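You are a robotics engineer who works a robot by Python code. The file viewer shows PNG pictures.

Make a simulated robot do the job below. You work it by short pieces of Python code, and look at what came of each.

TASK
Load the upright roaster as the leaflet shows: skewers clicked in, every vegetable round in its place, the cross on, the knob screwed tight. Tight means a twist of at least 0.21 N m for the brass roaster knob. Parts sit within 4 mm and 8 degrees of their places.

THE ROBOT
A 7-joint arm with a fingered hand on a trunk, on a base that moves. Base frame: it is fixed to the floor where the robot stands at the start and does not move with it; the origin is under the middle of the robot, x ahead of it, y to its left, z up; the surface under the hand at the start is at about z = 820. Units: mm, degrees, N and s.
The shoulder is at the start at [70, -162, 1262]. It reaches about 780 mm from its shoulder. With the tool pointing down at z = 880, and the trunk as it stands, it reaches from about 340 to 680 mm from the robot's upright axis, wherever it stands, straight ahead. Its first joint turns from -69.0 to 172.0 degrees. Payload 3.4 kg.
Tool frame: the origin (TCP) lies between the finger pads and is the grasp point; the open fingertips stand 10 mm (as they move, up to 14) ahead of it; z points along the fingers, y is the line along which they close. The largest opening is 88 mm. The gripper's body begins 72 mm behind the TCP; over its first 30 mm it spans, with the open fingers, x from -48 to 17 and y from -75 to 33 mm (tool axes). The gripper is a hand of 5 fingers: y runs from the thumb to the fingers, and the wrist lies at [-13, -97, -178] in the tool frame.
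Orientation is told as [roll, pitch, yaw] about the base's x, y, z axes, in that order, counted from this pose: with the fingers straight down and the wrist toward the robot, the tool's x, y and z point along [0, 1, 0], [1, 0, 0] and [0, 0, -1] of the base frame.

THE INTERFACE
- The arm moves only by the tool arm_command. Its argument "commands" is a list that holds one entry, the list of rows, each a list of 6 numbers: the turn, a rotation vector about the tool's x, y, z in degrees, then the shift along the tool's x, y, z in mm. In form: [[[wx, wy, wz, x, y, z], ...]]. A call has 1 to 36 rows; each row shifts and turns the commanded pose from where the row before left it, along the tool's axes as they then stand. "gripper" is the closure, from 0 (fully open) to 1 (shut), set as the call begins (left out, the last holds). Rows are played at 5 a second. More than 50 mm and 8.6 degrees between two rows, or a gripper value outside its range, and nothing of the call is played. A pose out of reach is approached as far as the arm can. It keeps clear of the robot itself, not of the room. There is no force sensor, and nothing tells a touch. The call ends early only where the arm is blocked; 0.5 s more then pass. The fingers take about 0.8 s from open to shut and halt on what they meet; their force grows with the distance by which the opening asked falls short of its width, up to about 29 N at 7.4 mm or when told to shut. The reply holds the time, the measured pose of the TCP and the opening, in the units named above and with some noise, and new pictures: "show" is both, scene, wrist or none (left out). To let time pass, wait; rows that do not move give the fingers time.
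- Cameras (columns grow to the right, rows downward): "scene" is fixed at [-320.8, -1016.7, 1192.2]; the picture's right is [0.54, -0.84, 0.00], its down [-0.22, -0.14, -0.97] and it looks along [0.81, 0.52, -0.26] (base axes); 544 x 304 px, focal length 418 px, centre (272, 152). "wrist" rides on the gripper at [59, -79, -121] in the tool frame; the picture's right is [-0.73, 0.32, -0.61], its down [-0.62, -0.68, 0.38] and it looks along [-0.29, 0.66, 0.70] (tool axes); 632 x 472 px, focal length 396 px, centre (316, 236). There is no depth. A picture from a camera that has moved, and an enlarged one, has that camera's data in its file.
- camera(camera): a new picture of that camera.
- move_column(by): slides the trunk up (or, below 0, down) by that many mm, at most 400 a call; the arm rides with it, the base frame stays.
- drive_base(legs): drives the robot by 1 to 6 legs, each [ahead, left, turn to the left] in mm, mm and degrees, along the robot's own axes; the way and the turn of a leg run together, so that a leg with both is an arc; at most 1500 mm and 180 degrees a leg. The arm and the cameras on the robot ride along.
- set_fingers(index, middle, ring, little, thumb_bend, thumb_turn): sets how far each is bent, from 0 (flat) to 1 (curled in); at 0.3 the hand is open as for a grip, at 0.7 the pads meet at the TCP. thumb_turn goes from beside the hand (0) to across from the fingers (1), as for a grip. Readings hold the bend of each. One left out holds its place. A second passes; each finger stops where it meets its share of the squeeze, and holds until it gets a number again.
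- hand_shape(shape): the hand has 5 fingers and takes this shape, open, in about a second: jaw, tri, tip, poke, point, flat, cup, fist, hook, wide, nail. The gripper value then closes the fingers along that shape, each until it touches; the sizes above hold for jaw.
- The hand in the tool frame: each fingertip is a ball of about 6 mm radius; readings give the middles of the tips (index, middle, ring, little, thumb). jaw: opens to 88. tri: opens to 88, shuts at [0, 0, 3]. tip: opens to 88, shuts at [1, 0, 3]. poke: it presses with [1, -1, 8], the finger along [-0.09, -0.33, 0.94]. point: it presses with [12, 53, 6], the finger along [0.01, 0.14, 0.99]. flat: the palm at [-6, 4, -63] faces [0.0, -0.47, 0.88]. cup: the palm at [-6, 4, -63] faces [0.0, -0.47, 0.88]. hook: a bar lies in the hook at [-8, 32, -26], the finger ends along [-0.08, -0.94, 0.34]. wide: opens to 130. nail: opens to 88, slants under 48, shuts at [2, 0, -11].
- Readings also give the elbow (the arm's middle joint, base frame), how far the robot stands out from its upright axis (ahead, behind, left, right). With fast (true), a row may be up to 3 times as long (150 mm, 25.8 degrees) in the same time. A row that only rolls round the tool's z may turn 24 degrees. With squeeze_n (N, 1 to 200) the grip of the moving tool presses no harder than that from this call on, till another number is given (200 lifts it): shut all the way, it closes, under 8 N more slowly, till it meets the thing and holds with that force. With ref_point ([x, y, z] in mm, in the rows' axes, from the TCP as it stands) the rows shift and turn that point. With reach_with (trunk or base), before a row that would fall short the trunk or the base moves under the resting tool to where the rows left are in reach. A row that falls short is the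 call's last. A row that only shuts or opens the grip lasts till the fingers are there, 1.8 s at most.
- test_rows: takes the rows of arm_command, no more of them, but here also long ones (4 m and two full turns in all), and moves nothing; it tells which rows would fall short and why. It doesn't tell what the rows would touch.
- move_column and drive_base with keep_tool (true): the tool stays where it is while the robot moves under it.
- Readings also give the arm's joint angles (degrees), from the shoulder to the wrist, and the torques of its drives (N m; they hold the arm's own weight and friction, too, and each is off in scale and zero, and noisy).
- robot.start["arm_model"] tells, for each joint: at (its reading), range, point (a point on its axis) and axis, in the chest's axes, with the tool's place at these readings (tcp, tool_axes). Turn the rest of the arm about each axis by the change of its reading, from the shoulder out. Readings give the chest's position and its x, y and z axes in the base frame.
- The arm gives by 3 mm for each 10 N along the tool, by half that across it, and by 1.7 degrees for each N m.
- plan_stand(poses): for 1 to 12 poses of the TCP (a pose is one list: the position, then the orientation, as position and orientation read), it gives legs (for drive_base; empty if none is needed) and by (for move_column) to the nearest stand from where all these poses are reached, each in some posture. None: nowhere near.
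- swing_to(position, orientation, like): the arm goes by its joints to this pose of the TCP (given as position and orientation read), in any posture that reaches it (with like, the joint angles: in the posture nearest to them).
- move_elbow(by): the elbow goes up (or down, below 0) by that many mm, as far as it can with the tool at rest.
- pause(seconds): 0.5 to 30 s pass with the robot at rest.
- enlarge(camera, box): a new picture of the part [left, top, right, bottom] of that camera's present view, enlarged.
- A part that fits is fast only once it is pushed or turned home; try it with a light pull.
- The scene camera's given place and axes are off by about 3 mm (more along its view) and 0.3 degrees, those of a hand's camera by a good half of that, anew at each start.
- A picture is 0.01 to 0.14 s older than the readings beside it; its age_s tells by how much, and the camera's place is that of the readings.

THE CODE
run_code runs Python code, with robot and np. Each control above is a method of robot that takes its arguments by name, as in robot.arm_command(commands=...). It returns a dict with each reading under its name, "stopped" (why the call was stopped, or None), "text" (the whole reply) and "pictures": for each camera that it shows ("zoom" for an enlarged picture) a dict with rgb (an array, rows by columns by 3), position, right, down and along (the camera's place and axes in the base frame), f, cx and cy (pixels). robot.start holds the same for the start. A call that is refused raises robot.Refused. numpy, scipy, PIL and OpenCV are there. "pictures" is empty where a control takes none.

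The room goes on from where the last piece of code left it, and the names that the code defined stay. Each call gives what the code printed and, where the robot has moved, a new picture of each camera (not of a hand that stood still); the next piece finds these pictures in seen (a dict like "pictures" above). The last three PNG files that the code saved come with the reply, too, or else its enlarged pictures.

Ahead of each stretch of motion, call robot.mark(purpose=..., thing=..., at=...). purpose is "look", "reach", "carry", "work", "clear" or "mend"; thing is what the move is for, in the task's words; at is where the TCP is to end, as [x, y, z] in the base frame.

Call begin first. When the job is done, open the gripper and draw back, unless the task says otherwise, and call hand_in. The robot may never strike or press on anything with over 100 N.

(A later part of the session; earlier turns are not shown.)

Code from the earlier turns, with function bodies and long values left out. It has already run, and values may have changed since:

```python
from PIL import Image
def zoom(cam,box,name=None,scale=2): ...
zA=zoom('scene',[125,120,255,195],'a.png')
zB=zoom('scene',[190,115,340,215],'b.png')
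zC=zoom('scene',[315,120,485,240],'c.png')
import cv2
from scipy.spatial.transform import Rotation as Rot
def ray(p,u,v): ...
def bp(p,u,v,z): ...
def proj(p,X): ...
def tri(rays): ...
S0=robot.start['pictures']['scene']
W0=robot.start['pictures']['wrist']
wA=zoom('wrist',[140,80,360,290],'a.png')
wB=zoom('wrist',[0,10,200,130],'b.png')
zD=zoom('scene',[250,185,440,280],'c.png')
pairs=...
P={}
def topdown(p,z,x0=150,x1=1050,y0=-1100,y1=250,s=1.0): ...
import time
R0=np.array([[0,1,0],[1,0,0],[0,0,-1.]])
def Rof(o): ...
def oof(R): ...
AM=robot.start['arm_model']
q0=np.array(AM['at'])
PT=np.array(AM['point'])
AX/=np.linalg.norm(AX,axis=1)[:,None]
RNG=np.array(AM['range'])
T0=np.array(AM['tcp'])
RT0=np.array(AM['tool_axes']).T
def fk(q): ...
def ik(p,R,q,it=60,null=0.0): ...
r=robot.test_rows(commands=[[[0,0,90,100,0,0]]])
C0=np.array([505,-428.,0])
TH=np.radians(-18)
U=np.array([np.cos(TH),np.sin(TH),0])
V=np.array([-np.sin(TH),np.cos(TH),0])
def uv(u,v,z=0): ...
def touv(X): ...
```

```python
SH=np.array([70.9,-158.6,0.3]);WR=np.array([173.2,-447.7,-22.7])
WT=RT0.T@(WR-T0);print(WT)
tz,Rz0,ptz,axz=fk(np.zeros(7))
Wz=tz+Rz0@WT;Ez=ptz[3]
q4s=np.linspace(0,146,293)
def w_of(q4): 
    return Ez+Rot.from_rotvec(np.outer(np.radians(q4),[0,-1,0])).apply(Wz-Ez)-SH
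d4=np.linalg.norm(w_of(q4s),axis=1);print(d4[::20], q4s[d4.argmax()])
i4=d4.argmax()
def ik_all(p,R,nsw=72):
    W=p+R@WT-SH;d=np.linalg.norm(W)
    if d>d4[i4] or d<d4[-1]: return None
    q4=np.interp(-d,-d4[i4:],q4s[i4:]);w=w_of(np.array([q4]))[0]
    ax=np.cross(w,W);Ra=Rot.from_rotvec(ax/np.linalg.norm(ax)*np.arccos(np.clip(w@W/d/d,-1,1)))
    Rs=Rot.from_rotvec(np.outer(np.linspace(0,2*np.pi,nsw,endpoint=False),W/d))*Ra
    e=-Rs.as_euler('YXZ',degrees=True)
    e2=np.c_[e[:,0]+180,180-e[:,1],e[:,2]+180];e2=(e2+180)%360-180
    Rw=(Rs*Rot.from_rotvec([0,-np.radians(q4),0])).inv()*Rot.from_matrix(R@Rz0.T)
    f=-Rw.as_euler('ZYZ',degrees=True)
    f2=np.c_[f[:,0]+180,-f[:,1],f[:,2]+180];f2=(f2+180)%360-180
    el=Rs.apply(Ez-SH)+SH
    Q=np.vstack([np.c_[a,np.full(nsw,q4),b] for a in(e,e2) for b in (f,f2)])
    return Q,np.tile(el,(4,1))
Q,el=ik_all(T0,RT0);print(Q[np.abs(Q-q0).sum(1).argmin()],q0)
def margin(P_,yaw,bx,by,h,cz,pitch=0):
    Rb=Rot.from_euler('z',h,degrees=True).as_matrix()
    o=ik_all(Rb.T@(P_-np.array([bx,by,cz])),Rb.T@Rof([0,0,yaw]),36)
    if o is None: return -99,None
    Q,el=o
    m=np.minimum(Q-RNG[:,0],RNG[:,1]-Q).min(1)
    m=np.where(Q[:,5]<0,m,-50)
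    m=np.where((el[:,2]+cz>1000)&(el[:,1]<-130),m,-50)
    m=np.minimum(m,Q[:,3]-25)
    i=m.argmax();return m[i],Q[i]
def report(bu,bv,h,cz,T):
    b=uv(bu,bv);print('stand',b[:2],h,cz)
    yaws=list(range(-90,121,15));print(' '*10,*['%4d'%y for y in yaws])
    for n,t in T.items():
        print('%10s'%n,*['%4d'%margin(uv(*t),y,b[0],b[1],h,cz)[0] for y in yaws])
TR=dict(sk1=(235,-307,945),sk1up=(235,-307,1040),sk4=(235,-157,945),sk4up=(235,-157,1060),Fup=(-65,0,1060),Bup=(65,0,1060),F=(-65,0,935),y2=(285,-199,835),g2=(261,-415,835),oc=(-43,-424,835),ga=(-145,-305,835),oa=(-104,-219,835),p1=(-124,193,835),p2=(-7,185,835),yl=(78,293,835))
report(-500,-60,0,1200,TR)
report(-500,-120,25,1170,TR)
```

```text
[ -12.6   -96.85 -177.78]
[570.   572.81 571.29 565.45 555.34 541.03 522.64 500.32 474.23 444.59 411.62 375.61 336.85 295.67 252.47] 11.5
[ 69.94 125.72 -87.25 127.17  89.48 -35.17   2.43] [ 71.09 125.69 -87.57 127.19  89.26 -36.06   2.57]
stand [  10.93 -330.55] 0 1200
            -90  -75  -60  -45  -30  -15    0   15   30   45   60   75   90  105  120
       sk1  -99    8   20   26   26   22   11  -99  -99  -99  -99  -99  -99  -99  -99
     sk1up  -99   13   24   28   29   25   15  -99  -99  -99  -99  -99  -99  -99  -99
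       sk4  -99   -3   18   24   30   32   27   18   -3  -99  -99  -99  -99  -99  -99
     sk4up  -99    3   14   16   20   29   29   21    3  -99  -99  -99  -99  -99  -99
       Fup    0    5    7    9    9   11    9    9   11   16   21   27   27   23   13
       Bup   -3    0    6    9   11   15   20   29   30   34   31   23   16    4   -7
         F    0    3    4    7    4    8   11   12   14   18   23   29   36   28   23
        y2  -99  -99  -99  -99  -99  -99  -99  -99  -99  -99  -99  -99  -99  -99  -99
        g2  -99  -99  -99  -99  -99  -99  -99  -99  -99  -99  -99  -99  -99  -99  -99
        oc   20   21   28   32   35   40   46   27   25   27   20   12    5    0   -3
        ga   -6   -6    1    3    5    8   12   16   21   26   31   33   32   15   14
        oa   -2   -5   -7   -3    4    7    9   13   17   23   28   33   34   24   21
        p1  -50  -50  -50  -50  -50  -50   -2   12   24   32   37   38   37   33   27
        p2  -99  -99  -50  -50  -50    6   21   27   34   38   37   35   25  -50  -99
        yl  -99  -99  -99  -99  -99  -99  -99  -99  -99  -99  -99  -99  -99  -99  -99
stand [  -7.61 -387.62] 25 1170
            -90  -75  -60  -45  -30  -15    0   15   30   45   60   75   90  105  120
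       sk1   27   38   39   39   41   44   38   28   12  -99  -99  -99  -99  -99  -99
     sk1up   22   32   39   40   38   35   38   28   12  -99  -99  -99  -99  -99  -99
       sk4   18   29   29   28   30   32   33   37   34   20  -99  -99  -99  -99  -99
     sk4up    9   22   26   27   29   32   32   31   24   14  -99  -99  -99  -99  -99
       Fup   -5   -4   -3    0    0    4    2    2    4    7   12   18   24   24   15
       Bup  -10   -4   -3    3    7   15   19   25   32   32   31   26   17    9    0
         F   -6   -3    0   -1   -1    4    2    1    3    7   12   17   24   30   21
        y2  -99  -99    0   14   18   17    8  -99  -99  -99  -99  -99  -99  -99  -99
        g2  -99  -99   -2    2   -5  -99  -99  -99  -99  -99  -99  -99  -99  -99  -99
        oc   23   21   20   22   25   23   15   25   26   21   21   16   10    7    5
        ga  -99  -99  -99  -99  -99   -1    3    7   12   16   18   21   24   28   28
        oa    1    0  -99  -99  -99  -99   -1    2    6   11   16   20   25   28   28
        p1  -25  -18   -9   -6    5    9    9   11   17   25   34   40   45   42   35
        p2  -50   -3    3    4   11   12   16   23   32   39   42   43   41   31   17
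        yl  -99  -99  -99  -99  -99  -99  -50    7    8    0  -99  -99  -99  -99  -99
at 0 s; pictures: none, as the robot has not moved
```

```python
TR=dict(sk1=((235,-307,1000),(-35,-5)),sk4=((235,-157,1040),(-35,-5)),Fup=((-65,0,1060),(-20,40)),Rup=((0,-65,1060),(-20,40)),F=((-65,0,935),(-20,40)),Lup=((0,65,1050),(-20,40)),y2=((285,-199,835),(-30,0)),g2=((261,-415,835),(-60,0)),oc=((-43,-424,835),(-30,60)),ga=((-145,-305,835),(0,90)),ob=((-60,-334,835),(0,90)),p1=((-124,193,835),(0,70)),p2=((-7,185,835),(0,60)))
res=[]
t0=time.time()
for bu in(-500,-470,-440):
  for bv in(-160,-120,-80,-40):
    for h in(-18,0,20):
      for cz in(1150,1200,1260):
        b=uv(bu,bv)
        ms=[max(margin(uv(*t),y,b[0],b[1],h,cz)[0] for y in np.linspace(*yr,3)) for t,yr in TR.values()]
        res.append((min(ms),bu,bv,h,cz,np.round(ms)))
res.sort(key=lambda a:-a[0]);print(time.time()-t0,list(TR))
for r_ in res[:14]:print(r_)
```

```text
3.6013810634613037 ['sk1', 'sk4', 'Fup', 'Rup', 'F', 'Lup', 'y2', 'g2', 'oc', 'ga', 'ob', 'p1', 'p2']
(np.float64(12.529687259084966), -440, -120, 0, 1150, array([27., 24., 15., 18., 13., 32., 30., 31., 31., 14., 28., 27., 31.]))
(np.float64(12.084122262785257), -500, -160, 20, 1150, array([35., 26., 15., 22., 12., 25., 17., 16., 27., 19., 28., 40., 43.]))
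(np.float64(11.310497557089121), -440, -120, 0, 1200, array([32., 28., 13., 15., 11., 31., 21., 22., 32., 21., 32., 27., 29.]))
(np.float64(10.322441613199445), -470, -120, 0, 1150, array([28., 26., 17., 24., 14., 34., 10., 13., 31., 20., 26., 29., 30.]))
(np.float64(7.6808791614626415), -470, -160, 20, 1200, array([41., 22.,  8., 13.,  9., 27., 26., 25., 18., 20., 21., 40., 46.]))
(np.float64(6.3821173619348315), -470, -160, 20, 1150, array([39., 23.,  9., 16.,  6., 27., 34., 33., 24., 14., 30., 39., 41.]))
(np.float64(6.156054917431533), -440, -160, 20, 1260, array([45., 24.,  6.,  6., 10., 22., 28., 26., 24., 18., 19., 40., 45.]))
(np.float64(5.872029133309866), -440, -160, 20, 1150, array([39., 28., 10.,  9.,  6., 24., 44., 44., 20.,  9., 28., 35., 39.]))
(np.float64(5.592052039319185), -440, -80, 0, 1150, array([30., 28.,  8., 15.,  6., 27., 31., 23., 33., 19., 26., 33., 37.]))
(np.float64(5.590615545949163), -440, -80, 0, 1200, array([35., 29.,  6., 13.,  7., 25., 23., 12., 25., 26., 32., 33., 37.]))
(np.float64(5.465916296707881), -470, -160, 20, 1260, array([40., 27.,  6., 13., 15., 27.,  7.,  5., 23., 21., 22., 43., 41.]))
(np.float64(3.949678186605837), -440, -160, 20, 1200, array([43., 26.,  7.,  7.,  4., 22., 40., 39., 18., 16., 24., 39., 42.]))
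(np.float64(3.2627301120783727), -470, -120, 20, 1200, array([43., 26.,  3., 11.,  4., 22., 27., 16., 24., 25., 23., 37., 46.]))
(np.float64(2.9177875918122993), -470, -120, 20, 1150, array([38., 29.,  5., 13.,  3., 23., 34., 26., 23., 19., 27., 36., 42.]))
at 0 s; pictures: none, as the robot has not moved
```

```python
from scipy import ndimage as ndi
from scipy.optimize import least_squares
CUR={'scene':S0,'wrist':W0}
def zat(cam,X,k=6,base=None):
    p=base or CUR[cam];H,W=p['rgb'].shape[:2]
    u,v=proj(p,X);w,h=W/k,H/k
    if not(0<u<W and 0<v<H): return None
    l=float(np.clip(u-w/2,0,W-w));t=float(np.clip(v-h/2,0,H-h))
    return robot.enlarge(camera=cam,box=[int(round(l)),int(round(t)),min(W,int(round(l+w))),min(H,int(round(t+h)))])['pictures']['zoom']
def samp(p,X,img=None):
    uv_=proj(p,X);img=p['rgb'] if img is None else img
    return np.stack([ndi.map_coordinates(img[...,c].astype(np.float32),[uv_[...,1]-.5,uv_[...,0]-.5],order=1,mode='nearest') for c in range(3)],-1)
def rect(p,X,half,n=240,Rm=np.eye(3)):
    s=np.linspace(half,-half,n);A,B=np.meshgrid(s,s,indexing='ij')
    return samp(p,np.array(X)+A[...,None]*Rm[:,0]+B[...,None]*Rm[:,1]).astype(np.uint8)
def fitcirc(p,X,r,search=2.0,sign=0,Rm=np.eye(3),fixr=False,coarse=0,tol=0.25):
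    X=np.array(X,float);img=cv2.GaussianBlur(p['rgb'].astype(np.float32),(0,0),1.0)
    a=np.linspace(0,2*np.pi,90,endpoint=False);D=np.cos(a)[:,None]*Rm[:,0]+np.sin(a)[:,None]*Rm[:,1]
    def G(d):
        return np.linalg.norm(d,axis=-1) if sign==0 else np.maximum(sign*d.sum(-1),0)
    if coarse:
        g=np.arange(-coarse,coarse+.01,0.5);A,B=np.meshgrid(g,g,indexing='ij');Cc=X+A[...,None]*Rm[:,0]+B[...,None]*Rm[:,1]
        sc=np.sqrt(G(samp(p,Cc[:,:,None]+D[::2]*(r+.7),img)-samp(p,Cc[:,:,None]+D[::2]*(r-.7),img))).mean(-1)
        X=Cc.reshape(-1,3)[sc.argmax()]
    for it in range(3):
        s=search if it==0 else max(search/2,0.6)
        rr=np.linspace(r-s,r+s,61);I=samp(p,X+D[:,None]*rr[None,:,None],img)
        g=ndi.gaussian_filter1d(G(np.gradient(I,axis=1)),1.5,axis=1);e=rr[g.argmax(1)]
        pts=np.c_[e*np.cos(a),e*np.sin(a)];w=np.sqrt(np.minimum(g.max(1)/np.median(g.max(1)+1e-6),1.5))
        f=lambda x:(np.linalg.norm(pts-x[:2],axis=1)-(r if fixr else x[2]))*w
        so=least_squares(f,[0,0,r],loss='cauchy',f_scale=tol);x=so.x
        X=X+x[0]*Rm[:,0]+x[1]*Rm[:,1]
        if not fixr:r=x[2]
    return X,r,float(np.median(np.abs(f(x))))
def tile(p,X,rs,half,label='',n=240,Rm=np.eye(3)):
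    im=np.ascontiguousarray(rect(p,X,half,n,Rm));k=(n-1)/2/half
    for r in np.atleast_1d(rs):
        for a in np.linspace(0,2*np.pi,24,endpoint=False):
            cv2.circle(im,(int(round((n-1)/2+r*k*np.cos(a))),int(round((n-1)/2+r*k*np.sin(a)))),1,(0,255,255),-1)
    cv2.putText(im,label,(3,14),0,0.5,(255,255,255),1);return im
def sheet(ims,name,cols=5):
    h=max(i.shape[0] for i in ims);w=max(i.shape[1] for i in ims);cols=min(cols,len(ims));rows=-(-len(ims)//cols)
    o=np.zeros((rows*h,cols*w,3),np.uint8)
    for i,m in enumerate(ims):o[i//cols*h:i//cols*h+m.shape[0],i%cols*w:i%cols*w+m.shape[1]]=m
    Image.fromarray(o).save(name)
OBS=[]  # (view, feature, picture-pose, pixel)
ims=[];W0z={}
g0={'F':bp(wA,246,285.5,846),'L':bp(wA,258,128.5,846),'B':bp(wA,410,191.5,846),'R':bp(wA,412.5,334,846)}
for n,X in g0.items():
    z=zat('wrist',X);W0z[n]=z
    c,r,e=fitcirc(z,X,11,2.5,-1);c2,r2,e2=fitcirc(z,X,4,1.5,1);print(n,c,round(r,2),round(e,2),c2,round(r2,2),round(e2,2))
    ims.append(tile(z,c,[r,r2],18,n));g0[n]=c
for n,X in dict(p1=bp(wB,126.5,185,844),p2=bp(wB,486,155,844),ob=bp(W0,405,452,844),od=bp(W0,476,388,844)).items():
    z=zat('wrist',X,5);W0z[n]=z
    c2,r2,e2=fitcirc(z,X,4,1.5,1,coarse=2);c,r,e=fitcirc(z,c2,22,2.5,0);print(n,c,round(r,2),round(e,2),c2,round(r2,2),round(e2,2))
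    ims.append(tile(z,c2,[r,r2],30,n));g0[n]=c2
sheet(ims,'a.png',4)
W0z['tip']=zat('wrist',bp(wA,510,70,985));W0z['knob']=zat('wrist',bp(wA,536,446,846))
sheet([W0z['tip']['rgb'],W0z['knob']['rgb']],'b.png')
```

```text
F [ 447.01 -409.97  846.  ] 10.79 0.09 [ 447.03 -409.93  846.  ] 4.32 0.08
L [ 529.36 -367.46  846.  ] 10.84 0.07 [ 529.36 -367.42  846.  ] 4.26 0.07
B [ 572.06 -449.68  846.  ] 11.01 0.06 [ 572.04 -449.92  846.  ] 4.16 0.06
R [ 489.66 -492.37  846.  ] 10.83 0.08 [ 489.68 -492.39  846.  ] 4.25 0.08
p1 [ 451.16 -206.89  844.  ] 22.92 0.03 [ 451.97 -206.33  844.  ] 4.16 0.02
p2 [ 562.28 -249.86  844.  ] 22.93 0.05 [ 563.36 -249.47  844.  ] 4.14 0.03
ob [ 346.88 -729.98  844.  ] 23.05 0.05 [ 346.9  -729.97  844.  ] 4.16 0.02
od [ 486.41 -847.44  844.  ] 23.12 0.15 [ 486.38 -847.4   844.  ] 4.11 0.05
at 0 s; pictures: a.png, b.png
```

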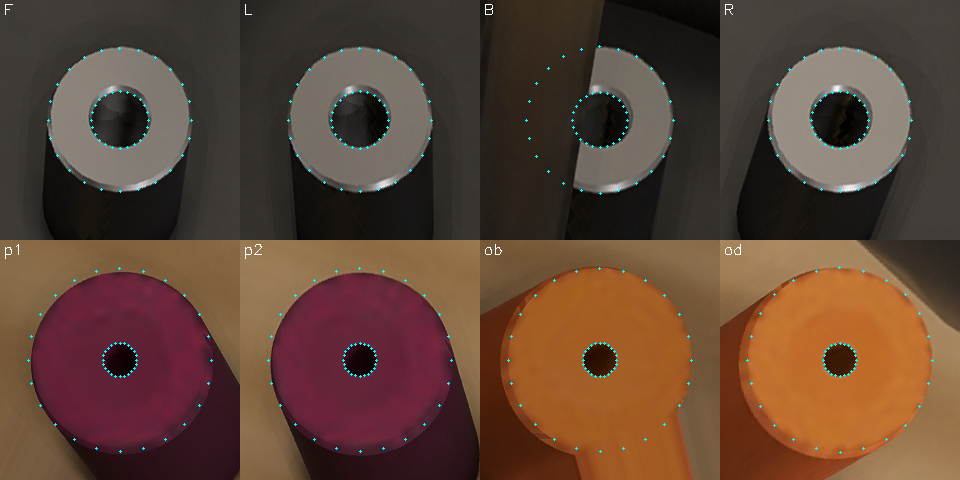

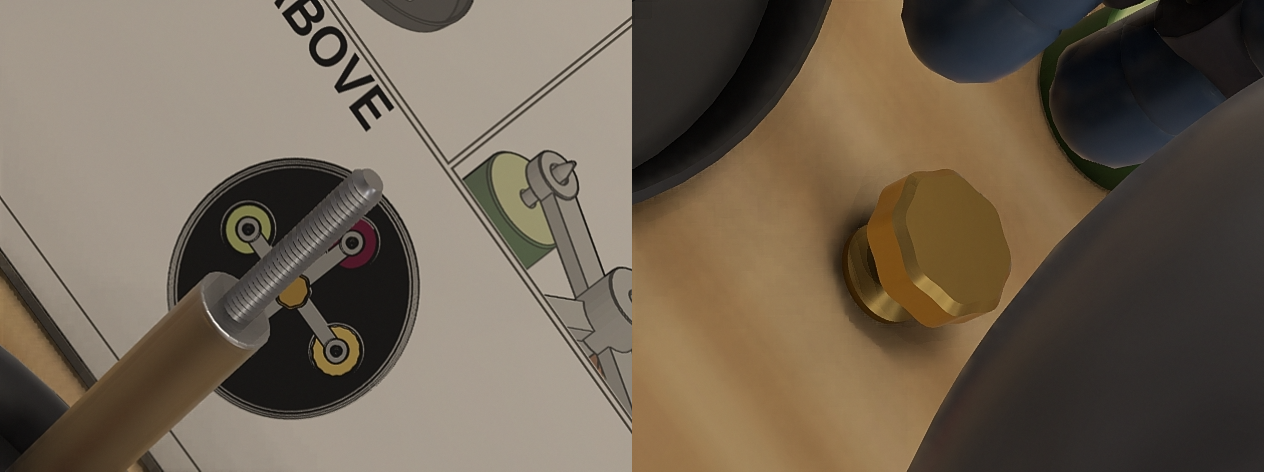

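```python
S0z={};gs={};ims=[]
init=dict(p1=(zA,408,413),p2=(zA,721,353),yl=(zA,764,254),gl=(zA,793,180),p3=(zA,696,137),p4=(zA,873,107),gm=(zC,206,338),ym=(zC,274,408),y2=(zC,466,286),g2=(zC,844,422),od=(zC,616,499),oa=(zD,145,217),ga=(zD,220,337),ob=(zD,470,294),oc=(zD,728,380),
 F=(zB,340,425),L=(zB,379,353),B=(zB,588,358),R=(zB,568,431),cross=(zA,265,263))
for n,(z_,a,b) in init.items():
    X=bp(z_,a/2,b/2,845);z=zat('scene',X);S0z[n]=z
    u,v=proj(z,X)
    g=cv2.GaussianBlur(z['rgb'].astype(np.float32),(0,0),0.7).max(-1)
    x0,y0=int(u)-16,int(v)-7;sub=g[y0:y0+15,x0:x0+33]
    lo=sub[5:10,11:22].min();hi=np.median(np.r_[sub[6:9,:3].ravel(),sub[6:9,-3:].ravel()])
    w=np.clip(((lo+0.75*(hi-lo))-sub)/(hi-lo),0,1);lab,_=ndi.label(w>0);w=w*(lab==lab[7,16]) if lab[7,16] else w
    cy_,cx_=ndi.center_of_mass(w);uu,vv=x0+cx_+.5,y0+cy_+.5
    if n in 'FLBR' or n=='cross': uu,vv=u,v
    gs[n]=(uu,vv)
    im=cv2.resize(z['rgb'][int(vv)-20:int(vv)+20,int(uu)-30:int(uu)+30],None,fx=4,fy=4,interpolation=cv2.INTER_CUBIC)
    cv2.drawMarker(im,(int((uu-int(uu)+30)*4),int((vv-int(vv)+20)*4)),(0,255,255),0,8);cv2.putText(im,n,(3,14),0,0.5,(255,255,255),1);ims.append(im)
    print(n,bp(z,uu,vv,845),round(uu-u,2),round(vv-v,2))
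sheet(ims,'a.png',5)
S0z['tip']=zat('scene',P['tip']);S0z['knob']=zat('scene',P['knob']);S0z['hand']=zat('scene',[290,-445,1065])
S0z['sktop']=zoom('scene',[345,112,436,163]);S0z['skbot']=zoom('scene',[341,165,432,216])
up=lambda z,k=2:cv2.resize(z['rgb'],None,fx=k,fy=k,interpolation=cv2.INTER_CUBIC)
sheet([up(S0z['sktop']),up(S0z['skbot'])],'b.png',1)
sheet([up(S0z['hand']),up(S0z['tip'])],'c.png',1)
```

```text
p1 [ 444.52 -205.05  845.  ] 0.73 0.66
p2 [ 555.45 -246.66  845.  ] 0.32 0.07
yl [ 668.42 -172.05  845.  ] 0.78 0.1
gl [ 769.29 -103.84  845.  ] 1.1 0.26
p3 [806.92 -15.59 845.  ] 0.03 0.98
p4 [899.42 -44.25 845.  ] 0.29 0.89
gm [ 566.62 -623.75  845.  ] 1.38 -0.46
ym [ 498.41 -687.02  845.  ] 0.03 1.11
y2 [ 709.73 -703.63  845.  ] 0.49 0.61
g2 [ 617.55 -900.26  845.  ] 1.11 0.17
od [ 481.01 -839.01  845.  ] 0.79 2.19
oa [ 336.18 -602.48  845.  ] 1.48 1.43
ga [ 272.34 -671.    845.  ] 2.18 0.5
ob [ 342.51 -724.24  845.  ] 1.59 0.94
oc [ 330.58 -815.18  845.  ] 1.88 1.75
F [ 441.97 -407.09  845.  ] 0.0 0.0
L [ 525.55 -363.27  845.  ] 0.0 0.0
B [ 569.47 -444.55  845.  ] 0.0 0.0
R [ 485.96 -488.66  845.  ] 0.0 0.0
cross [552.44 -16.43 845.  ] 0.0 0.0
at 0 s; pictures: a.png, b.png, c.png
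```

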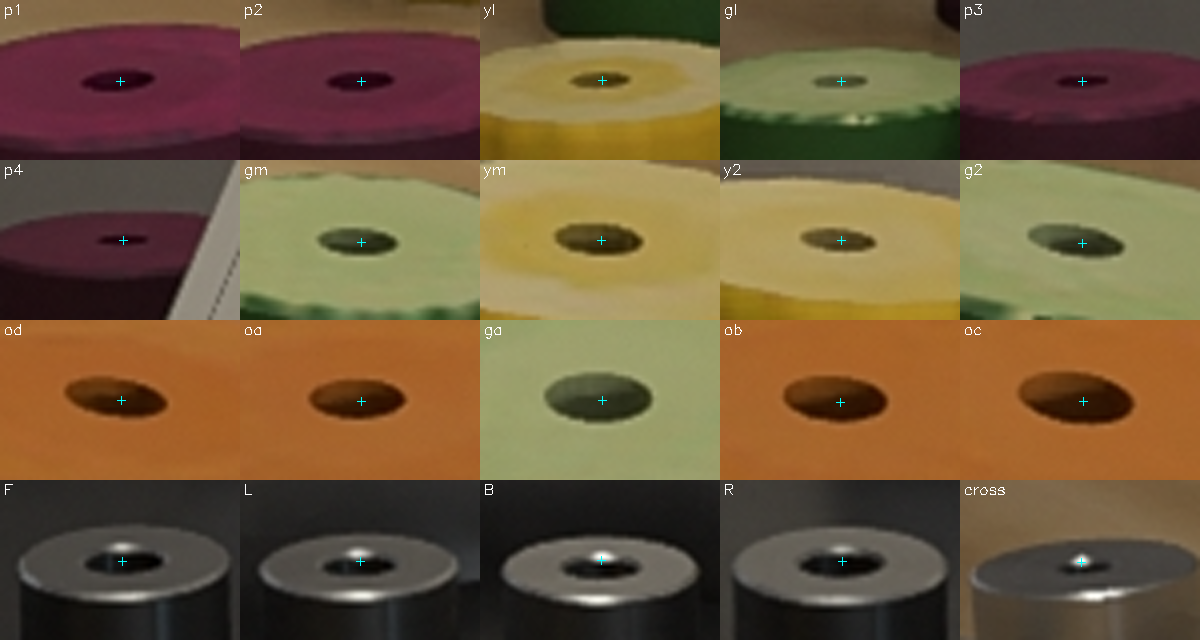

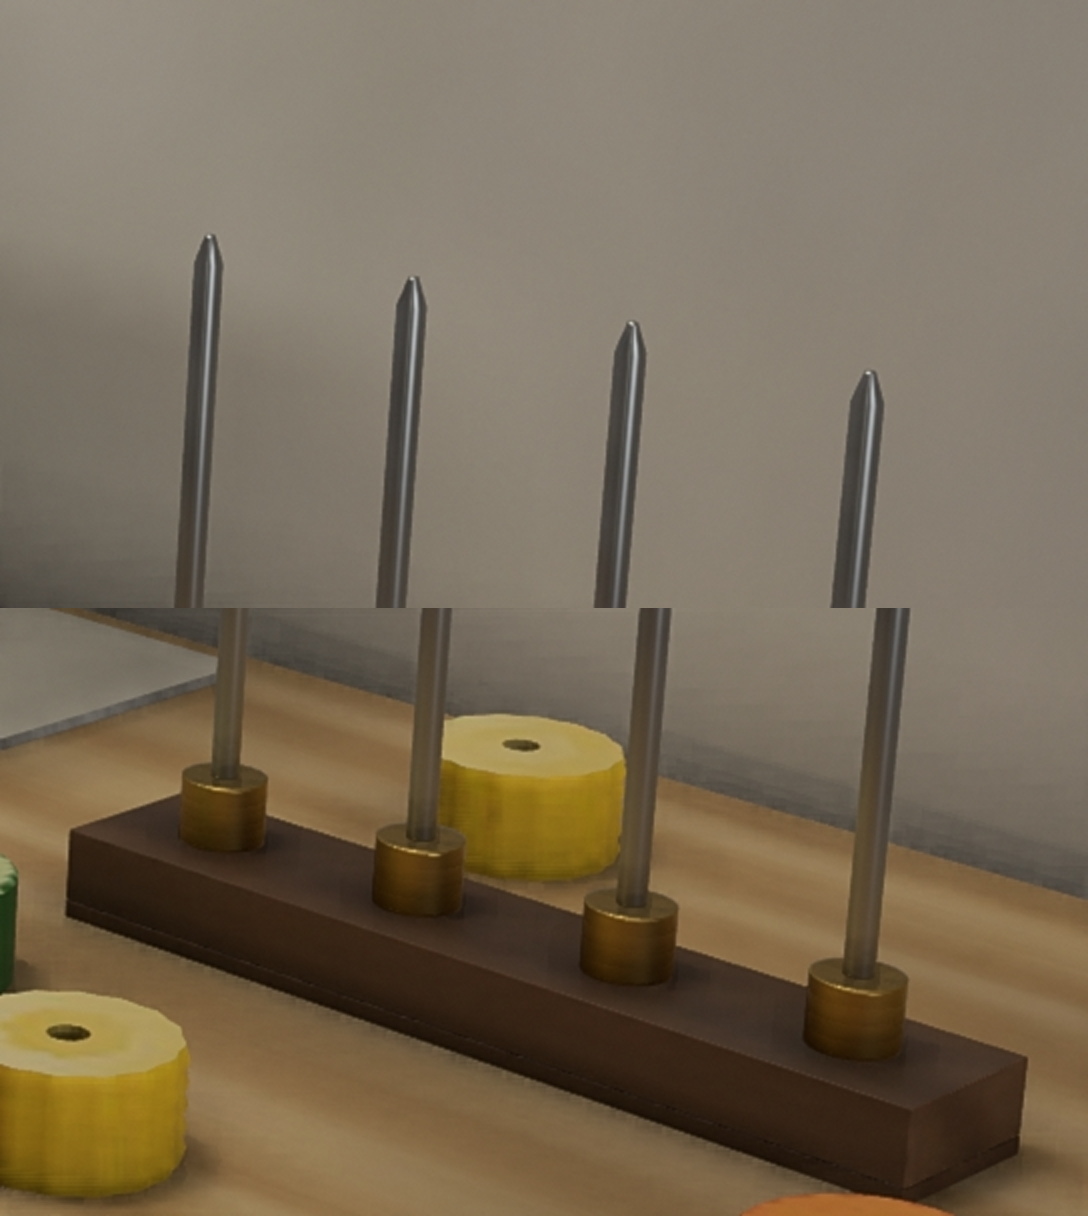

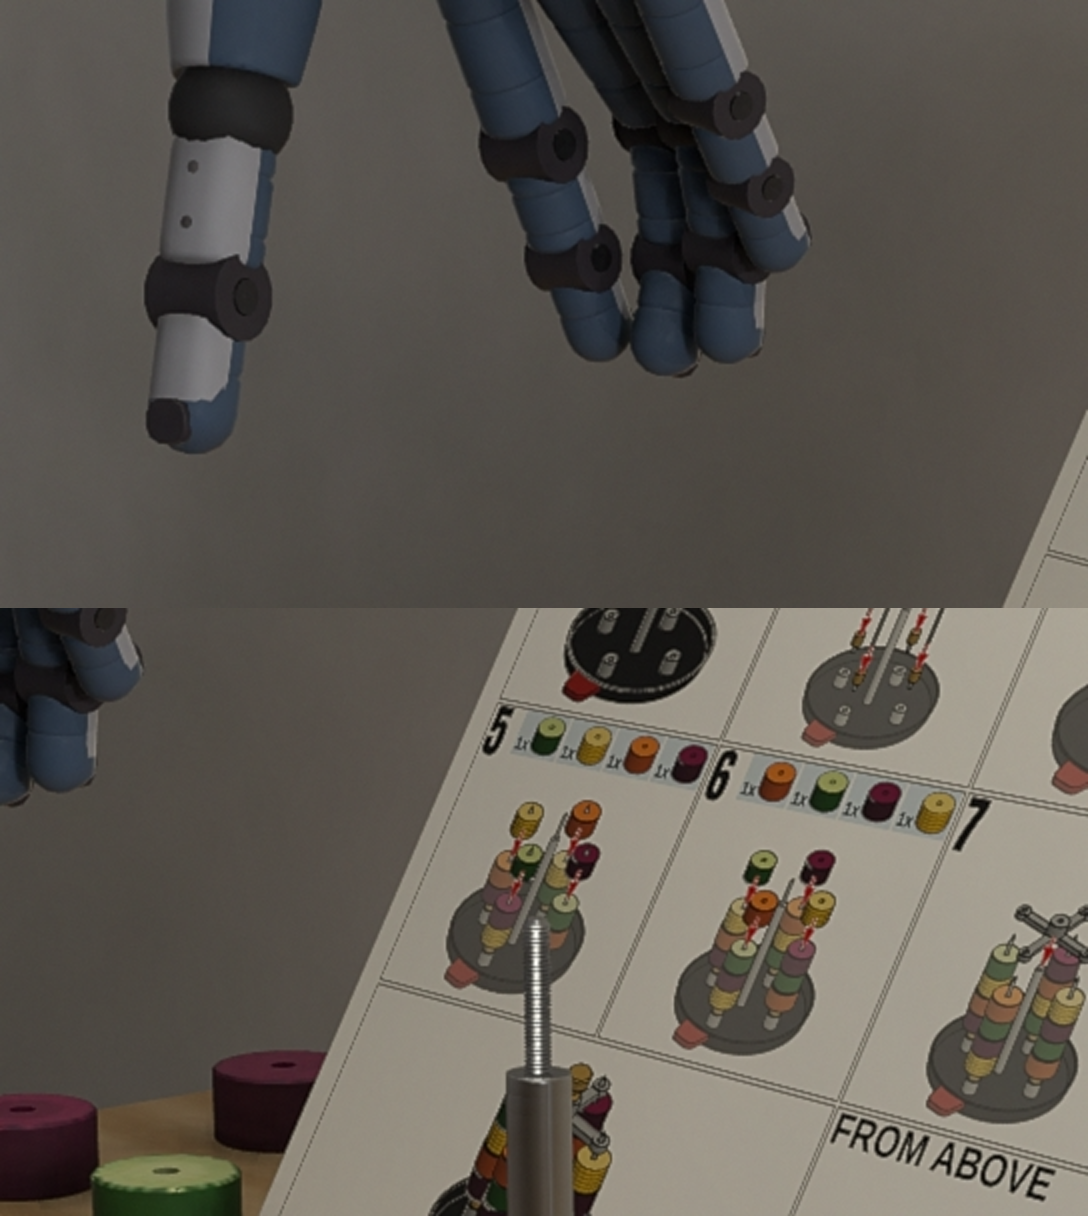

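```python
corr=dict(p1=(-2,-1),p2=(-1,0),yl=(-2,0),gl=(-.5,0),p3=(0,-1),p4=(0,0),gm=(-3,-.5),ym=(-2.5,-1),y2=(-2.5,0),g2=(-5.5,-2),od=(-5,-3.5),oa=(-3.5,-2),ga=(-3.5,-2),ob=(-4.5,-3),oc=(-7.5,-3.5),F=(2.5,1.5),L=(-1,5),B=(-.5,8),R=(-1,4),cross=(3,5))
def Rc(p):
    M=np.c_[p['right'],p['down'],p['along']];a,_,b=np.linalg.svd(M);return a@b
VIEWS={'S':dict(cam='scene',pos=np.array(S0['position']),R=Rc(S0)),'W0':dict(cam='wrist',pos=np.array(W0['position']),R=Rc(W0))}
OBS=[]
def addobs(view,feat,z,px,sig=0.7):
    OBS.append((view,feat,np.array([(px[0]-z['cx'])/z['f'],(px[1]-z['cy'])/z['f']]),sig/z['f']))
for n in gs: addobs('S',n,S0z[n],np.array(gs[n])+np.array(corr[n])/4)
for n in g0: addobs('W0',n,W0z[n],proj(W0z[n],g0[n]),0.7 if n!='B' else 2)
addobs('W0','tip',W0z['tip'],(371,180),2);addobs('S','tip',S0z['tip'],(536/2,(917-608)/2),1.5)
addobs('W0','sh',W0z['tip'],(235,309),2);addobs('S','sh',S0z['tip'],(539/2,(1075-608)/2),1.5)
addobs('W0','knob',W0z['knob'],(949-632,237),2.5);addobs('S','knob',zB,(769/2,476/2),1)
for i,(a,b) in enumerate([((870,371),(858,365)),((632,321),(631,295)),((414,277),(420,228)),((210,235),(226,168))]):
    addobs('S','kt%d'%i,S0z['sktop'],np.array(a)/2,1);addobs('S','kc%d'%i,S0z['skbot'],np.array(b)/2,1)
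Rs0=Rof(robot.start['orientation']);FT=np.array(robot.start['fingertips'])@Rs0.T+robot.start['position']
FIX={}
for i,px in enumerate([(595,328),(664,342),(728,330),(775,240),(197,413)]):
    FIX['f%d'%i]=FT[i];addobs('S','f%d'%i,S0z['hand'],np.array(px)/2,3)
    print(i,proj(S0z['hand'],FT[i])*2,px)
ROUNDS=['p1','p2','p3','p4','yl','ym','y2','gl','gm','g2','ga','oa','ob','oc','od']
X0={n:bp(S0z[n],*gs[n],845) for n in gs};X0.update(tip=P['tip'],sh=P['sh'],knob=P['knob'])
for i in range(4):X0['kt%d'%i]=uv(235,-307+50*i,975);X0['kc%d'%i]=uv(235,-307+50*i,853)
CAL=dict(scene=np.zeros(6),wrist=np.zeros(6));EXTRA=[]
def ba(verbose=True,vs=(0.25,0.04)):
    global X0,CAL,VC
    feats=sorted({o[1] for o in OBS if o[1] not in FIX});views=[v for v in VIEWS if v!='S']
    fi={n:i for i,n in enumerate(feats)};vi={n:i for i,n in enumerate(views)}
    x0=np.r_[CAL['scene'],CAL['wrist'],np.zeros(6*len(views)),np.concatenate([X0[n] for n in feats])];o0=12+6*len(views)
    def res(x,split=False):
        X=x[o0:].reshape(-1,3);g=lambda n:FIX[n] if n in FIX else X[fi[n]]
        cams={}
        for v,d in VIEWS.items():
            c=x[:6] if v=='S' else x[6:12]+x[12+6*vi[v]:18+6*vi[v]]
            cams[v]=(d['pos']+d['R']@c[:3],d['R']@Rot.from_rotvec(np.radians(c[3:])).as_matrix())
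        r=[]
        for v,n,m,s in OBS:
            q=cams[v][1].T@(g(n)-cams[v][0]);r.append((q[:2]/q[2]-m)/s)
        r=np.concatenate(r)
        pr=[x[:6]/[3,3,5,.3,.3,.3],x[6:12]/[1.7,1.7,2.5,.17,.17,.17],(x[12:o0].reshape(-1,6)/np.repeat(vs,3)).ravel()]
        zr=np.array([g(n)[2] for n in ROUNDS if n in fi]);pr.append((zr-zr.mean())/0.1)
        Sk=np.array([g(n) for n in 'FLBR']);pr.append((Sk[:,2]-Sk[:,2].mean())/0.05);c=Sk.mean(0)
        J=np.array([[0,1],[-1,0]]);D=Sk[:,:2]-c[:2];pr.append(np.concatenate([(D[(i+1)%4]-J@D[i])/0.1 for i in range(3)]))
        pr+= [(g('tip')-c)[:2]/.2,(g('sh')-c)[:2]/.2,[(g('cross')[2]-zr.mean()+4)/4]]
        kt=np.array([g('kt%d'%i) for i in range(4)]);kc=np.array([g('kc%d'%i) for i in range(4)])
        pr+=[(kt[:,2]-kt[:,2].mean())/.1,(kc[:,2]-kc[:,2].mean())/.1,(kt-kc)[:,:2].ravel()/1.0,[(kc[:,2].mean()-zr.mean()-9)/3]]
        if split:return r
        return np.concatenate([r]+[np.ravel(a) for a in pr])
    so=least_squares(res,x0,loss='soft_l1',f_scale=2.0,x_scale='jac');x=so.x
    CAL['scene'],CAL['wrist']=x[:6].copy(),x[6:12].copy();VC={v:x[12+6*i:18+6*i] for v,i in vi.items()}
    cov=np.linalg.pinv(so.jac.T@so.jac);sd=np.sqrt(np.diag(cov))
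    for n in feats:X0[n]=x[o0+3*fi[n]:o0+3*fi[n]+3].copy()
    r=res(x,True).reshape(-1,2)
    print('scene',x[:6],sd[:6]);print('wrist',x[6:12],sd[6:12]);print('rms',np.sqrt((r**2).mean()),[(o[0],o[1],np.round(a,1)) for o,a in zip(OBS,r) if np.abs(a).max()>2.5])
    if verbose:
        for v in VC:print(v,VC[v])
        for n in feats:print(n,X0[n],sd[o0+3*fi[n]:o0+3*fi[n]+3],touv(X0[n])[:2])
ba()
```

```text
0 [617.5  314.89] (595, 328)
1 [684.96 321.14] (664, 342)
2 [744.45 313.23] (728, 330)
3 [795.42 225.26] (775, 240)
4 [213.2  387.74] (197, 413)
scene [-0.63 -3.48 -0.92 -0.06  0.26  0.1 ] [2.02 1.24 4.18 0.08 0.13 0.07]
wrist [-0.11 -0.03 -0.76  0.11 -0.1   0.02] [1.03 1.6  1.21 0.13 0.09 0.1 ]
rms 0.3096554897004747 []
W0 [-0.   -0.   -0.01  0.01 -0.01  0.  ]
B [ 571.76 -448.12  846.43] [2.6  1.55 1.51] [69.7  1.5]
F [ 446.75 -408.46  846.43] [2.03 1.52 1.51] [-61.44   0.58]
L [ 529.09 -365.79  846.44] [2.39 1.73 1.51] [ 3.69 66.61]
R [ 489.41 -490.78  846.43] [2.24 1.38 1.51] [  4.58 -64.53]
cross [566.87  -8.92 842.8 ] [10.53 12.    4.28] [-70.66 417.69]
g2 [ 619.72 -903.49  846.8 ] [3.6  2.5  1.53] [ 256.03 -416.77]
ga [ 275.34 -671.85  846.8 ] [1.75 1.48 1.53] [-143.06 -302.88]
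gl [ 774.47 -107.23  846.8 ] [4.4  3.59 1.53] [157.16 388.35]
gm [ 569.78 -626.29  846.8 ] [3.01 1.6  1.53] [ 122.88 -168.57]
kc0 [ 587.75 -811.13  855.8 ] [8.73 2.76 3.37] [ 197.1  -338.81]
kc1 [ 602.64 -763.77  855.8 ] [8.87 2.95 3.37] [ 196.62 -289.16]
kc2 [ 617.93 -716.2   855.8 ] [9.01 3.22 3.37] [ 196.46 -239.19]
kc3 [ 632.64 -669.21  855.8 ] [9.16 3.54 3.37] [ 195.93 -189.96]
knob [ 486.37 -583.75  846.6 ] [2.44 1.48 1.74] [  30.42 -153.88]
kt0 [ 587.69 -811.29  977.06] [8.75 2.76 2.16] [ 197.09 -338.98]
kt1 [ 602.81 -763.7   977.08] [8.89 2.96 2.16] [ 196.76 -289.04]
kt2 [ 617.91 -716.47  977.06] [9.03 3.23 2.16] [ 196.53 -239.46]
kt3 [ 632.61 -669.09  977.07] [9.17 3.55 2.16] [ 195.87 -189.86]
oa [ 339.62 -603.43  846.8 ] [1.89 1.4  1.53] [-103.08 -217.95]
ob [ 345.62 -725.5   846.79] [1.93 1.59 1.52] [ -59.65 -332.19]
oc [ 333.08 -816.55  846.8 ] [2.07 1.93 1.53] [ -43.44 -422.66]
od [ 483.83 -841.34  846.8 ] [2.58 2.11 1.53] [ 107.6  -399.65]
p1 [ 449.83 -205.79  846.8 ] [2.1  2.36 1.52] [-121.14  194.29]
p2 [ 560.58 -248.52  846.8 ] [2.67 2.26 1.53] [ -2.6  187.87]
p3 [812.96 -18.8  846.8 ] [4.76 4.17 1.53] [166.44 484.34]
p4 [904.58 -48.65 846.8 ] [5.47 4.26 1.53] [262.8  484.26]
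sh [ 509.29 -428.27  966.03] [2.31 1.52 1.04] [4.16 1.07]
tip [ 509.25 -428.24  998.77] [2.31 1.52 0.92] [4.11 1.08]
y2 [ 712.27 -707.26  846.8 ] [4.01 1.95 1.53] [ 283.42 -201.54]
yl [ 673.37 -174.59  846.8 ] [3.65 3.02 1.53] [ 81.82 293.04]
ym [ 501.44 -689.32  846.8 ] [2.67 1.62 1.53] [  77.37 -249.63]
at 0 s; pictures: none, as the robot has not moved
```

```python
ST=dict(robot.start);LOG=[]
def upd(r,show=True):
    global ST
    ST={k:v for k,v in r.items() if k!='pictures'};LOG.append(ST)
    for k,p in r.get('pictures',{}).items():CUR[k]=p
    if show:print('t',r.get('time'),'pos',r.get('position'),'ori',r.get('orientation'),'w',r.get('grip_width'),'stop',r['stopped'],'q',r.get('joint angles'),'chest',r.get('chest position'))
    return r
robot.mark(purpose='reach',thing='first skewer',at=[588,-811,945])
r=upd(robot.drive_base(legs=[[33,-407,0]]));print(r['text'])
r=upd(robot.hand_shape(shape='tri'));print(r['text'])
```

```text
t 3.0 pos [294.4, -852.9, 1060.5] ori [-0.1, -0.2, -0.7] w 87.8 stop None q [71.1, 125.8, -87.5, 127.3, 89.3, -36.1, 2.6] chest [31.0, -412.1, 1262.8]
time: 3.0
position: [294.4, -852.9, 1060.5]
orientation: [-0.1, -0.2, -0.7]
grip_width: 87.8
shape: jaw
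bend: [0.3, 0.3, 0.3, 0.3, 0.3, 0.97]
fingertips: [[5.4, 48.9, 2.5], [-8.8, 50.1, 2.5], [-22.5, 49.7, -0.1], [-36.1, 47.6, -16.3], [0.2, -49.7, 0.4]]
joint angles: [71.1, 125.8, -87.5, 127.3, 89.3, -36.1, 2.6]
joint torques: [-1.05, 3.31, 4.02, -1.16, 0.01, 0.62, -0.05]
elbow: [-54.0, -838.8, 1316.1]
trunk travel left (down, up): [-749.0, 191.0]
robot x, y, heading: [32.5, -409.5, -0.4]
stands out: [332.0, 261.0, 261.0, 506.0]
chest position: [31.0, -412.1, 1262.8]
chest axes: [[0.9999, -0.0112, 0.0006], [0.0112, 0.9999, 0.0014], [-0.0006, -0.0014, 1.0]]
t 3.9 pos [293.9, -855.0, 1058.6] ori [0.0, -0.2, -0.7] w 86.5 stop None q [71.1, 125.7, -87.6, 127.1, 89.5, -36.0, 2.4] chest [30.2, -413.4, 1262.6]
time: 3.9
position: [293.9, -855.0, 1058.6]
orientation: [0.0, -0.2, -0.7]
grip_width: 86.5
shape: tri
bend: [0.31, 0.3, 0.92, 0.92, 0.3, 0.97]
fingertips: [[7.5, 48.9, 2.3], [-6.9, 49.5, 3.0], [-20.5, -5.6, -41.6], [-30.8, -7.2, -45.9], [0.2, -49.7, 0.4]]
joint angles: [71.1, 125.7, -87.6, 127.1, 89.5, -36.0, 2.4]
joint torques: [-1.45, 3.96, 4.37, -0.66, -0.04, 0.52, 0.0]
elbow: [-51.6, -840.1, 1316.0]
trunk travel left (down, up): [-749.0, 191.0]
robot x, y, heading: [32.5, -409.5, -0.4]
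stands out: [332.0, 261.0, 261.0, 507.0]
chest position: [30.2, -413.4, 1262.6]
chest axes: [[0.9999, -0.0113, 0.0007], [0.0113, 0.9999, 0.0025], [-0.0008, -0.0025, 1.0]]
at 4 s; pictures: scene, wrist
```

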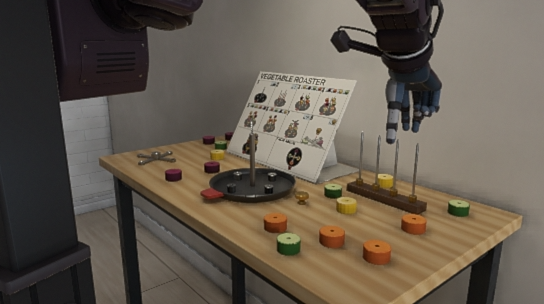

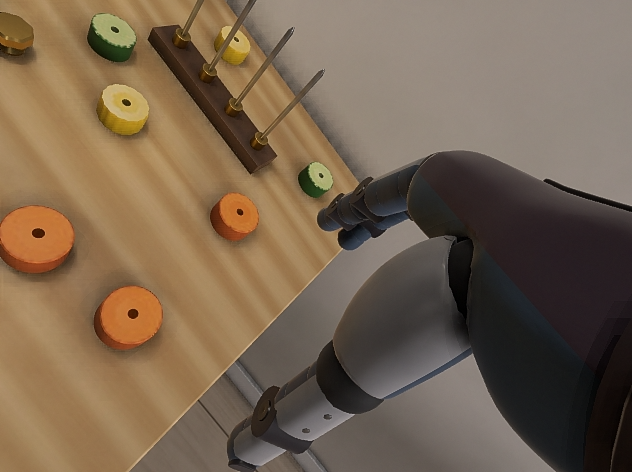

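```python
def cal(p,cam):
    c=CAL[cam];R=Rc(p);R2=R@Rot.from_rotvec(np.radians(c[3:])).as_matrix()
    q=dict(p);q.update(position=np.array(p['position'])+R@c[:3],right=R2[:,0],down=R2[:,1],along=R2[:,2]);return q
def newview(name):
    p=robot.camera(camera='wrist')['pictures']['wrist'];CUR['wrist']=p
    VIEWS[name]=dict(cam='wrist',pos=np.array(p['position']),R=Rc(p),pose=(np.array(ST['position']),Rof(ST['orientation'])));return p
PEND={}
def meas_round(view,names,coarse=6):
    ims=[]
    for n in names:
        z=zat('wrist',X0[n],5,cal(CUR['wrist'],'wrist'))
        if z is None: continue
        zc=cal(z,'wrist')
        if n in 'FLBR' and len(n)==1: c,r,e=fitcirc(zc,X0[n],10.8,1.5,-1,coarse=coarse)
        else: c,r,e=fitcirc(zc,X0[n],4.1,1.5,1,coarse=coarse)
        print(n,'d',c-X0[n],'r %.2f e %.2f'%(r,e));ims.append(tile(zc,c,r,28,n));PEND[(view,n)]=(z,proj(zc,c),c)
    return ims
def accept(view,names,sig=0.8):
    for n in names:
        z,px,c=PEND[(view,n)];addobs(view,n,z,px,sig)
newview('W1')
ims=meas_round('W1',['gm','ym','y2','g2','od','ob','oc'])
sheet(ims,'a.png',4)
Z1=dict(t=zoom('wrist',[240,0,345,79]),t2=zoom('wrist',[270,20,375,99]),c=zoom('wrist',[155,15,260,94]),c2=zoom('wrist',[195,85,300,164]))
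sheet([Z1[k]['rgb'] for k in Z1],'b.png',2)
```

```text
gm d [ 2.82 -1.93  0.  ] r 4.14 e 0.03
ym d [ 2.58 -2.27  0.  ] r 4.14 e 0.03
y2 d [ 3.24 -2.24  0.  ] r 4.07 e 0.07
g2 d [ 2.9 -2.9  0. ] r 4.11 e 0.05
od d [ 2.22 -3.08  0.  ] r 4.12 e 0.02
ob d [ 1.73 -2.69  0.  ] r 4.16 e 0.02
oc d [ 1.97 -3.18  0.  ] r 4.16 e 0.02
at 4 s; pictures: a.png, b.png
```

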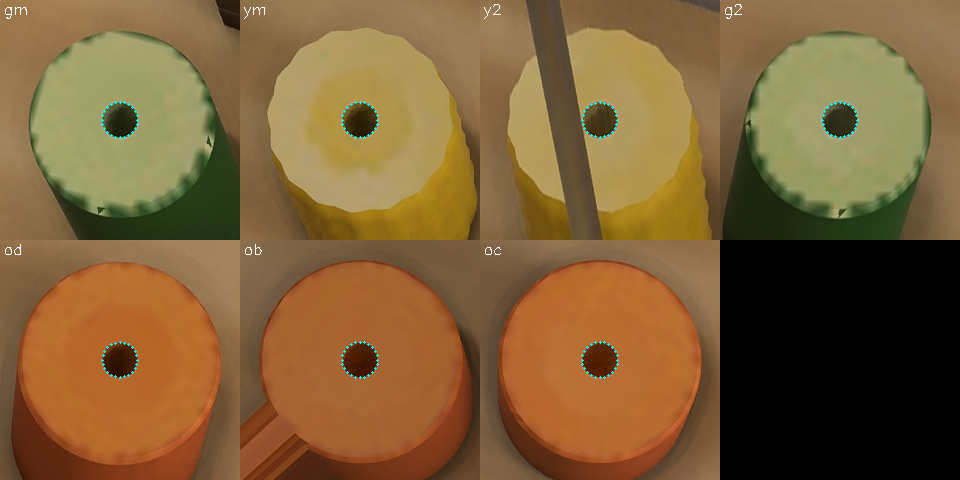

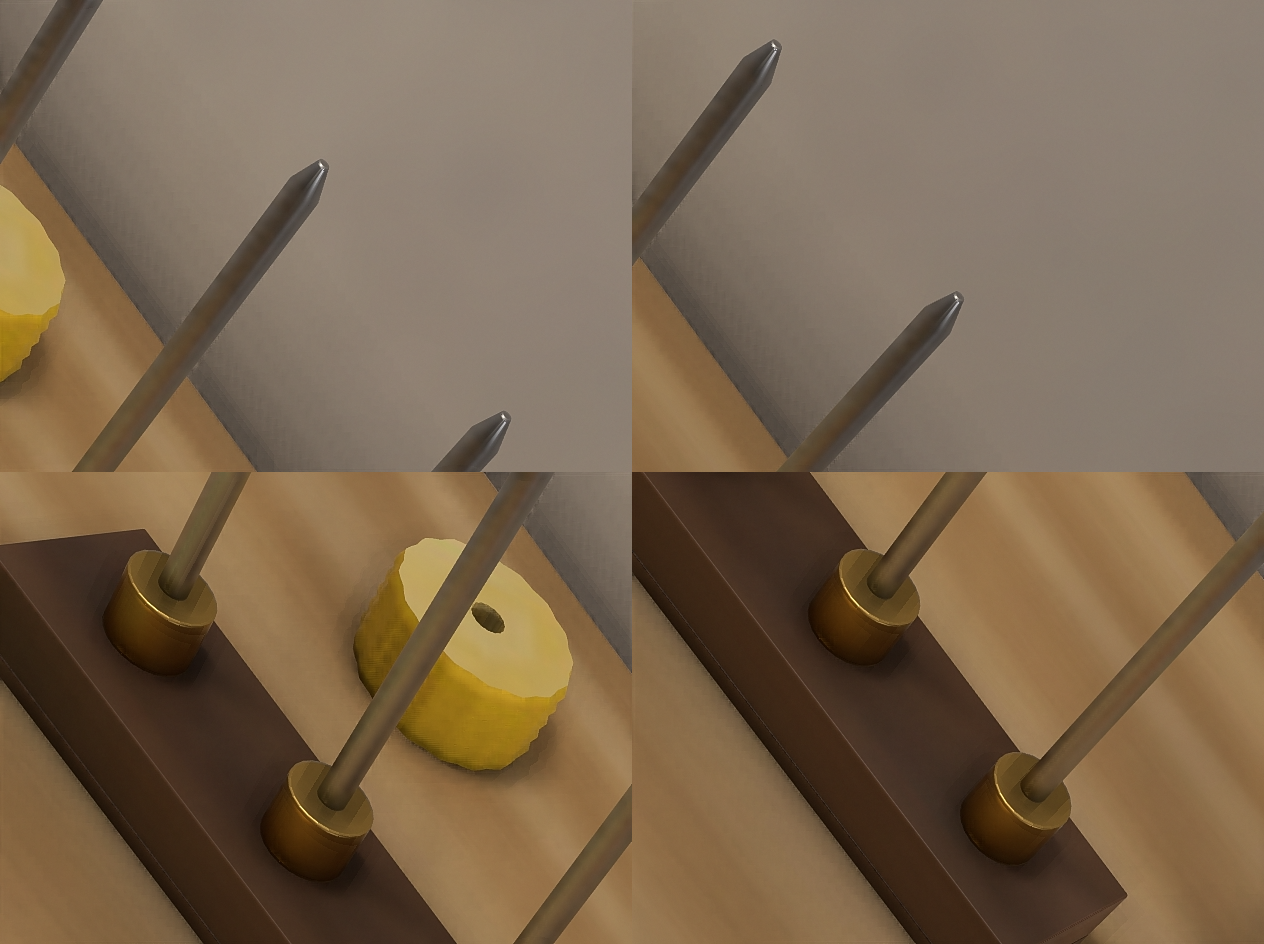

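```python
accept('W1',['gm','ym','y2','g2','od','ob','oc'])
addobs('W1','kt1',Z1['t'],(324,161),1.2);addobs('W1','kt0',Z1['t2'],(328,294),1.2)
addobs('W1','kc3',Z1['c'],(173,116),1.2);addobs('W1','kc2',Z1['c'],(330,327),1.2);addobs('W1','kc1',Z1['c2'],(247,115),1.2);addobs('W1','kc0',Z1['c2'],(398,319),1.2)
ba()
def tips(): return np.array(ST['fingertips'])@Rof(ST['orientation']).T+ST['position']
zh=zat('scene',np.array(ST['position'])+[0,0,10],5);zc=cal(zh,'scene');im=up(zh).copy()
for X in tips():
    u,v=proj(zc,X)*2;cv2.circle(im,(int(u),int(v)),int(2*6*zc['f']/((X-zc['position'])@zc['along'])),(0,255,255),1)
Image.fromarray(im).save('a.png')
ims=[]
for X in tips()[[0,4]]:
    zc=cal(zat('wrist',X,4),'wrist');im=zc['rgb'].copy()
    for X in tips():
        u,v=proj(zc,X);cv2.circle(im,(int(u),int(v)),int(6*zc['f']/((X-zc['position'])@zc['along'])),(0,255,255),1)
    ims.append(im)
sheet(ims,'b.png')
for v in('W0','W1'):
    d=VIEWS[v];p_,R_=d.get('pose',(np.array(robot.start['position']),Rs0));print(R_.T@(d['pos']-p_),(R_.T@d['R']).T.ravel()*100)
```

```text
scene [ 2.14 -3.22 -6.21 -0.07  0.14  0.03] [1.16 0.84 1.97 0.05 0.07 0.05]
wrist [-1.17 -0.58 -1.23  0.16 -0.07 -0.08] [0.89 1.51 0.92 0.09 0.07 0.07]
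rms 0.3685764721950183 []
W0 [ 0.11 -0.09 -0.06  0.04 -0.   -0.01]
W1 [-0.13  0.08  0.05 -0.03 -0.    0.  ]
B [ 574.51 -446.93  844.61] [1.6  1.29 0.72] [71.96  3.48]
F [ 448.54 -407.3   844.6 ] [1.5  1.27 0.72] [-60.09   2.24]
L [ 531.35 -364.15  844.61] [1.57 1.3  0.72] [ 5.33 68.87]
R [ 491.72 -490.1   844.6 ] [1.53 1.26 0.72] [  6.56 -63.16]
cross [567.93  -5.21 841.02] [10.28 11.64  4.07] [-70.8  421.54]
g2 [ 624.61 -905.66  845.02] [1.99 1.38 0.75] [ 261.36 -417.32]
ga [ 276.53 -673.05  845.02] [1.51 1.29 0.75] [-141.56 -303.66]
gl [ 777.56 -103.43  845.02] [2.87 2.33 0.75] [158.92 392.91]
gm [ 573.51 -626.29  845.01] [1.82 1.35 0.75] [ 126.43 -167.41]
kc0 [ 588.51 -813.21  855.09] [1.93 1.33 0.87] [ 198.46 -340.55]
kc1 [ 603.95 -765.64  855.08] [1.96 1.33 0.87] [ 198.44 -290.54]
kc2 [ 618.73 -717.97  855.1 ] [2.   1.34 0.87] [ 197.76 -240.63]
kc3 [ 634.14 -670.35  855.09] [2.04 1.38 0.87] [ 197.71 -190.58]
knob [ 488.98 -583.77  844.79] [1.77 1.37 1.15] [  32.9 -153.1]
kt0 [ 589.43 -813.42  977.22] [1.91 1.3  0.72] [ 199.4  -340.46]
kt1 [ 604.53 -765.55  977.22] [1.95 1.31 0.73] [ 198.97 -290.27]
kt2 [ 618.65 -718.22  977.21] [2.17 1.4  0.73] [ 197.77 -240.9 ]
kt3 [ 633.91 -670.36  977.2 ] [2.21 1.43 0.73] [ 197.49 -190.66]
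oa [ 341.11 -603.97  845.02] [1.58 1.32 0.75] [-101.5 -218. ]
ob [ 347.55 -726.9   845.  ] [1.5  1.24 0.74] [ -57.38 -332.92]
oc [ 335.34 -818.82  845.02] [1.51 1.26 0.74] [ -40.59 -424.12]
od [ 487.13 -843.48  845.04] [1.67 1.29 0.75] [ 111.39 -400.66]
p1 [ 450.95 -203.48  845.02] [1.58 1.42 0.74] [-120.78  196.83]
p2 [ 562.58 -246.17  845.02] [1.76 1.42 0.75] [ -1.43 190.72]
p3 [815.97 -14.4  845.02] [3.1  2.62 0.75] [167.94 489.45]
p4 [908.42 -44.17 845.02] [3.48 2.72 0.75] [265.07 489.71]
sh [ 511.56 -427.07  964.97] [1.55 1.28 0.73] [5.95 2.92]
tip [ 511.52 -427.02  997.93] [1.55 1.28 0.7 ] [5.9  2.95]
y2 [ 717.31 -707.66  845.02] [2.24 1.39 0.75] [ 288.34 -200.37]
yl [ 675.95 -171.45  845.02] [2.47 2.04 0.75] [ 83.3  296.82]
ym [ 504.82 -689.98  845.01] [1.69 1.29 0.75] [  80.78 -249.21]
[  59.01  -80.2  -119.6 ] [-72.56  32.17 -60.82 -62.37 -68.09  38.39 -29.06  65.79  69.47]
[  57.55  -78.08 -123.37] [-72.76  32.6  -60.36 -62.36 -68.08  38.41 -28.57  65.59  69.87]
at 4 s; pictures: a.png, b.png
```

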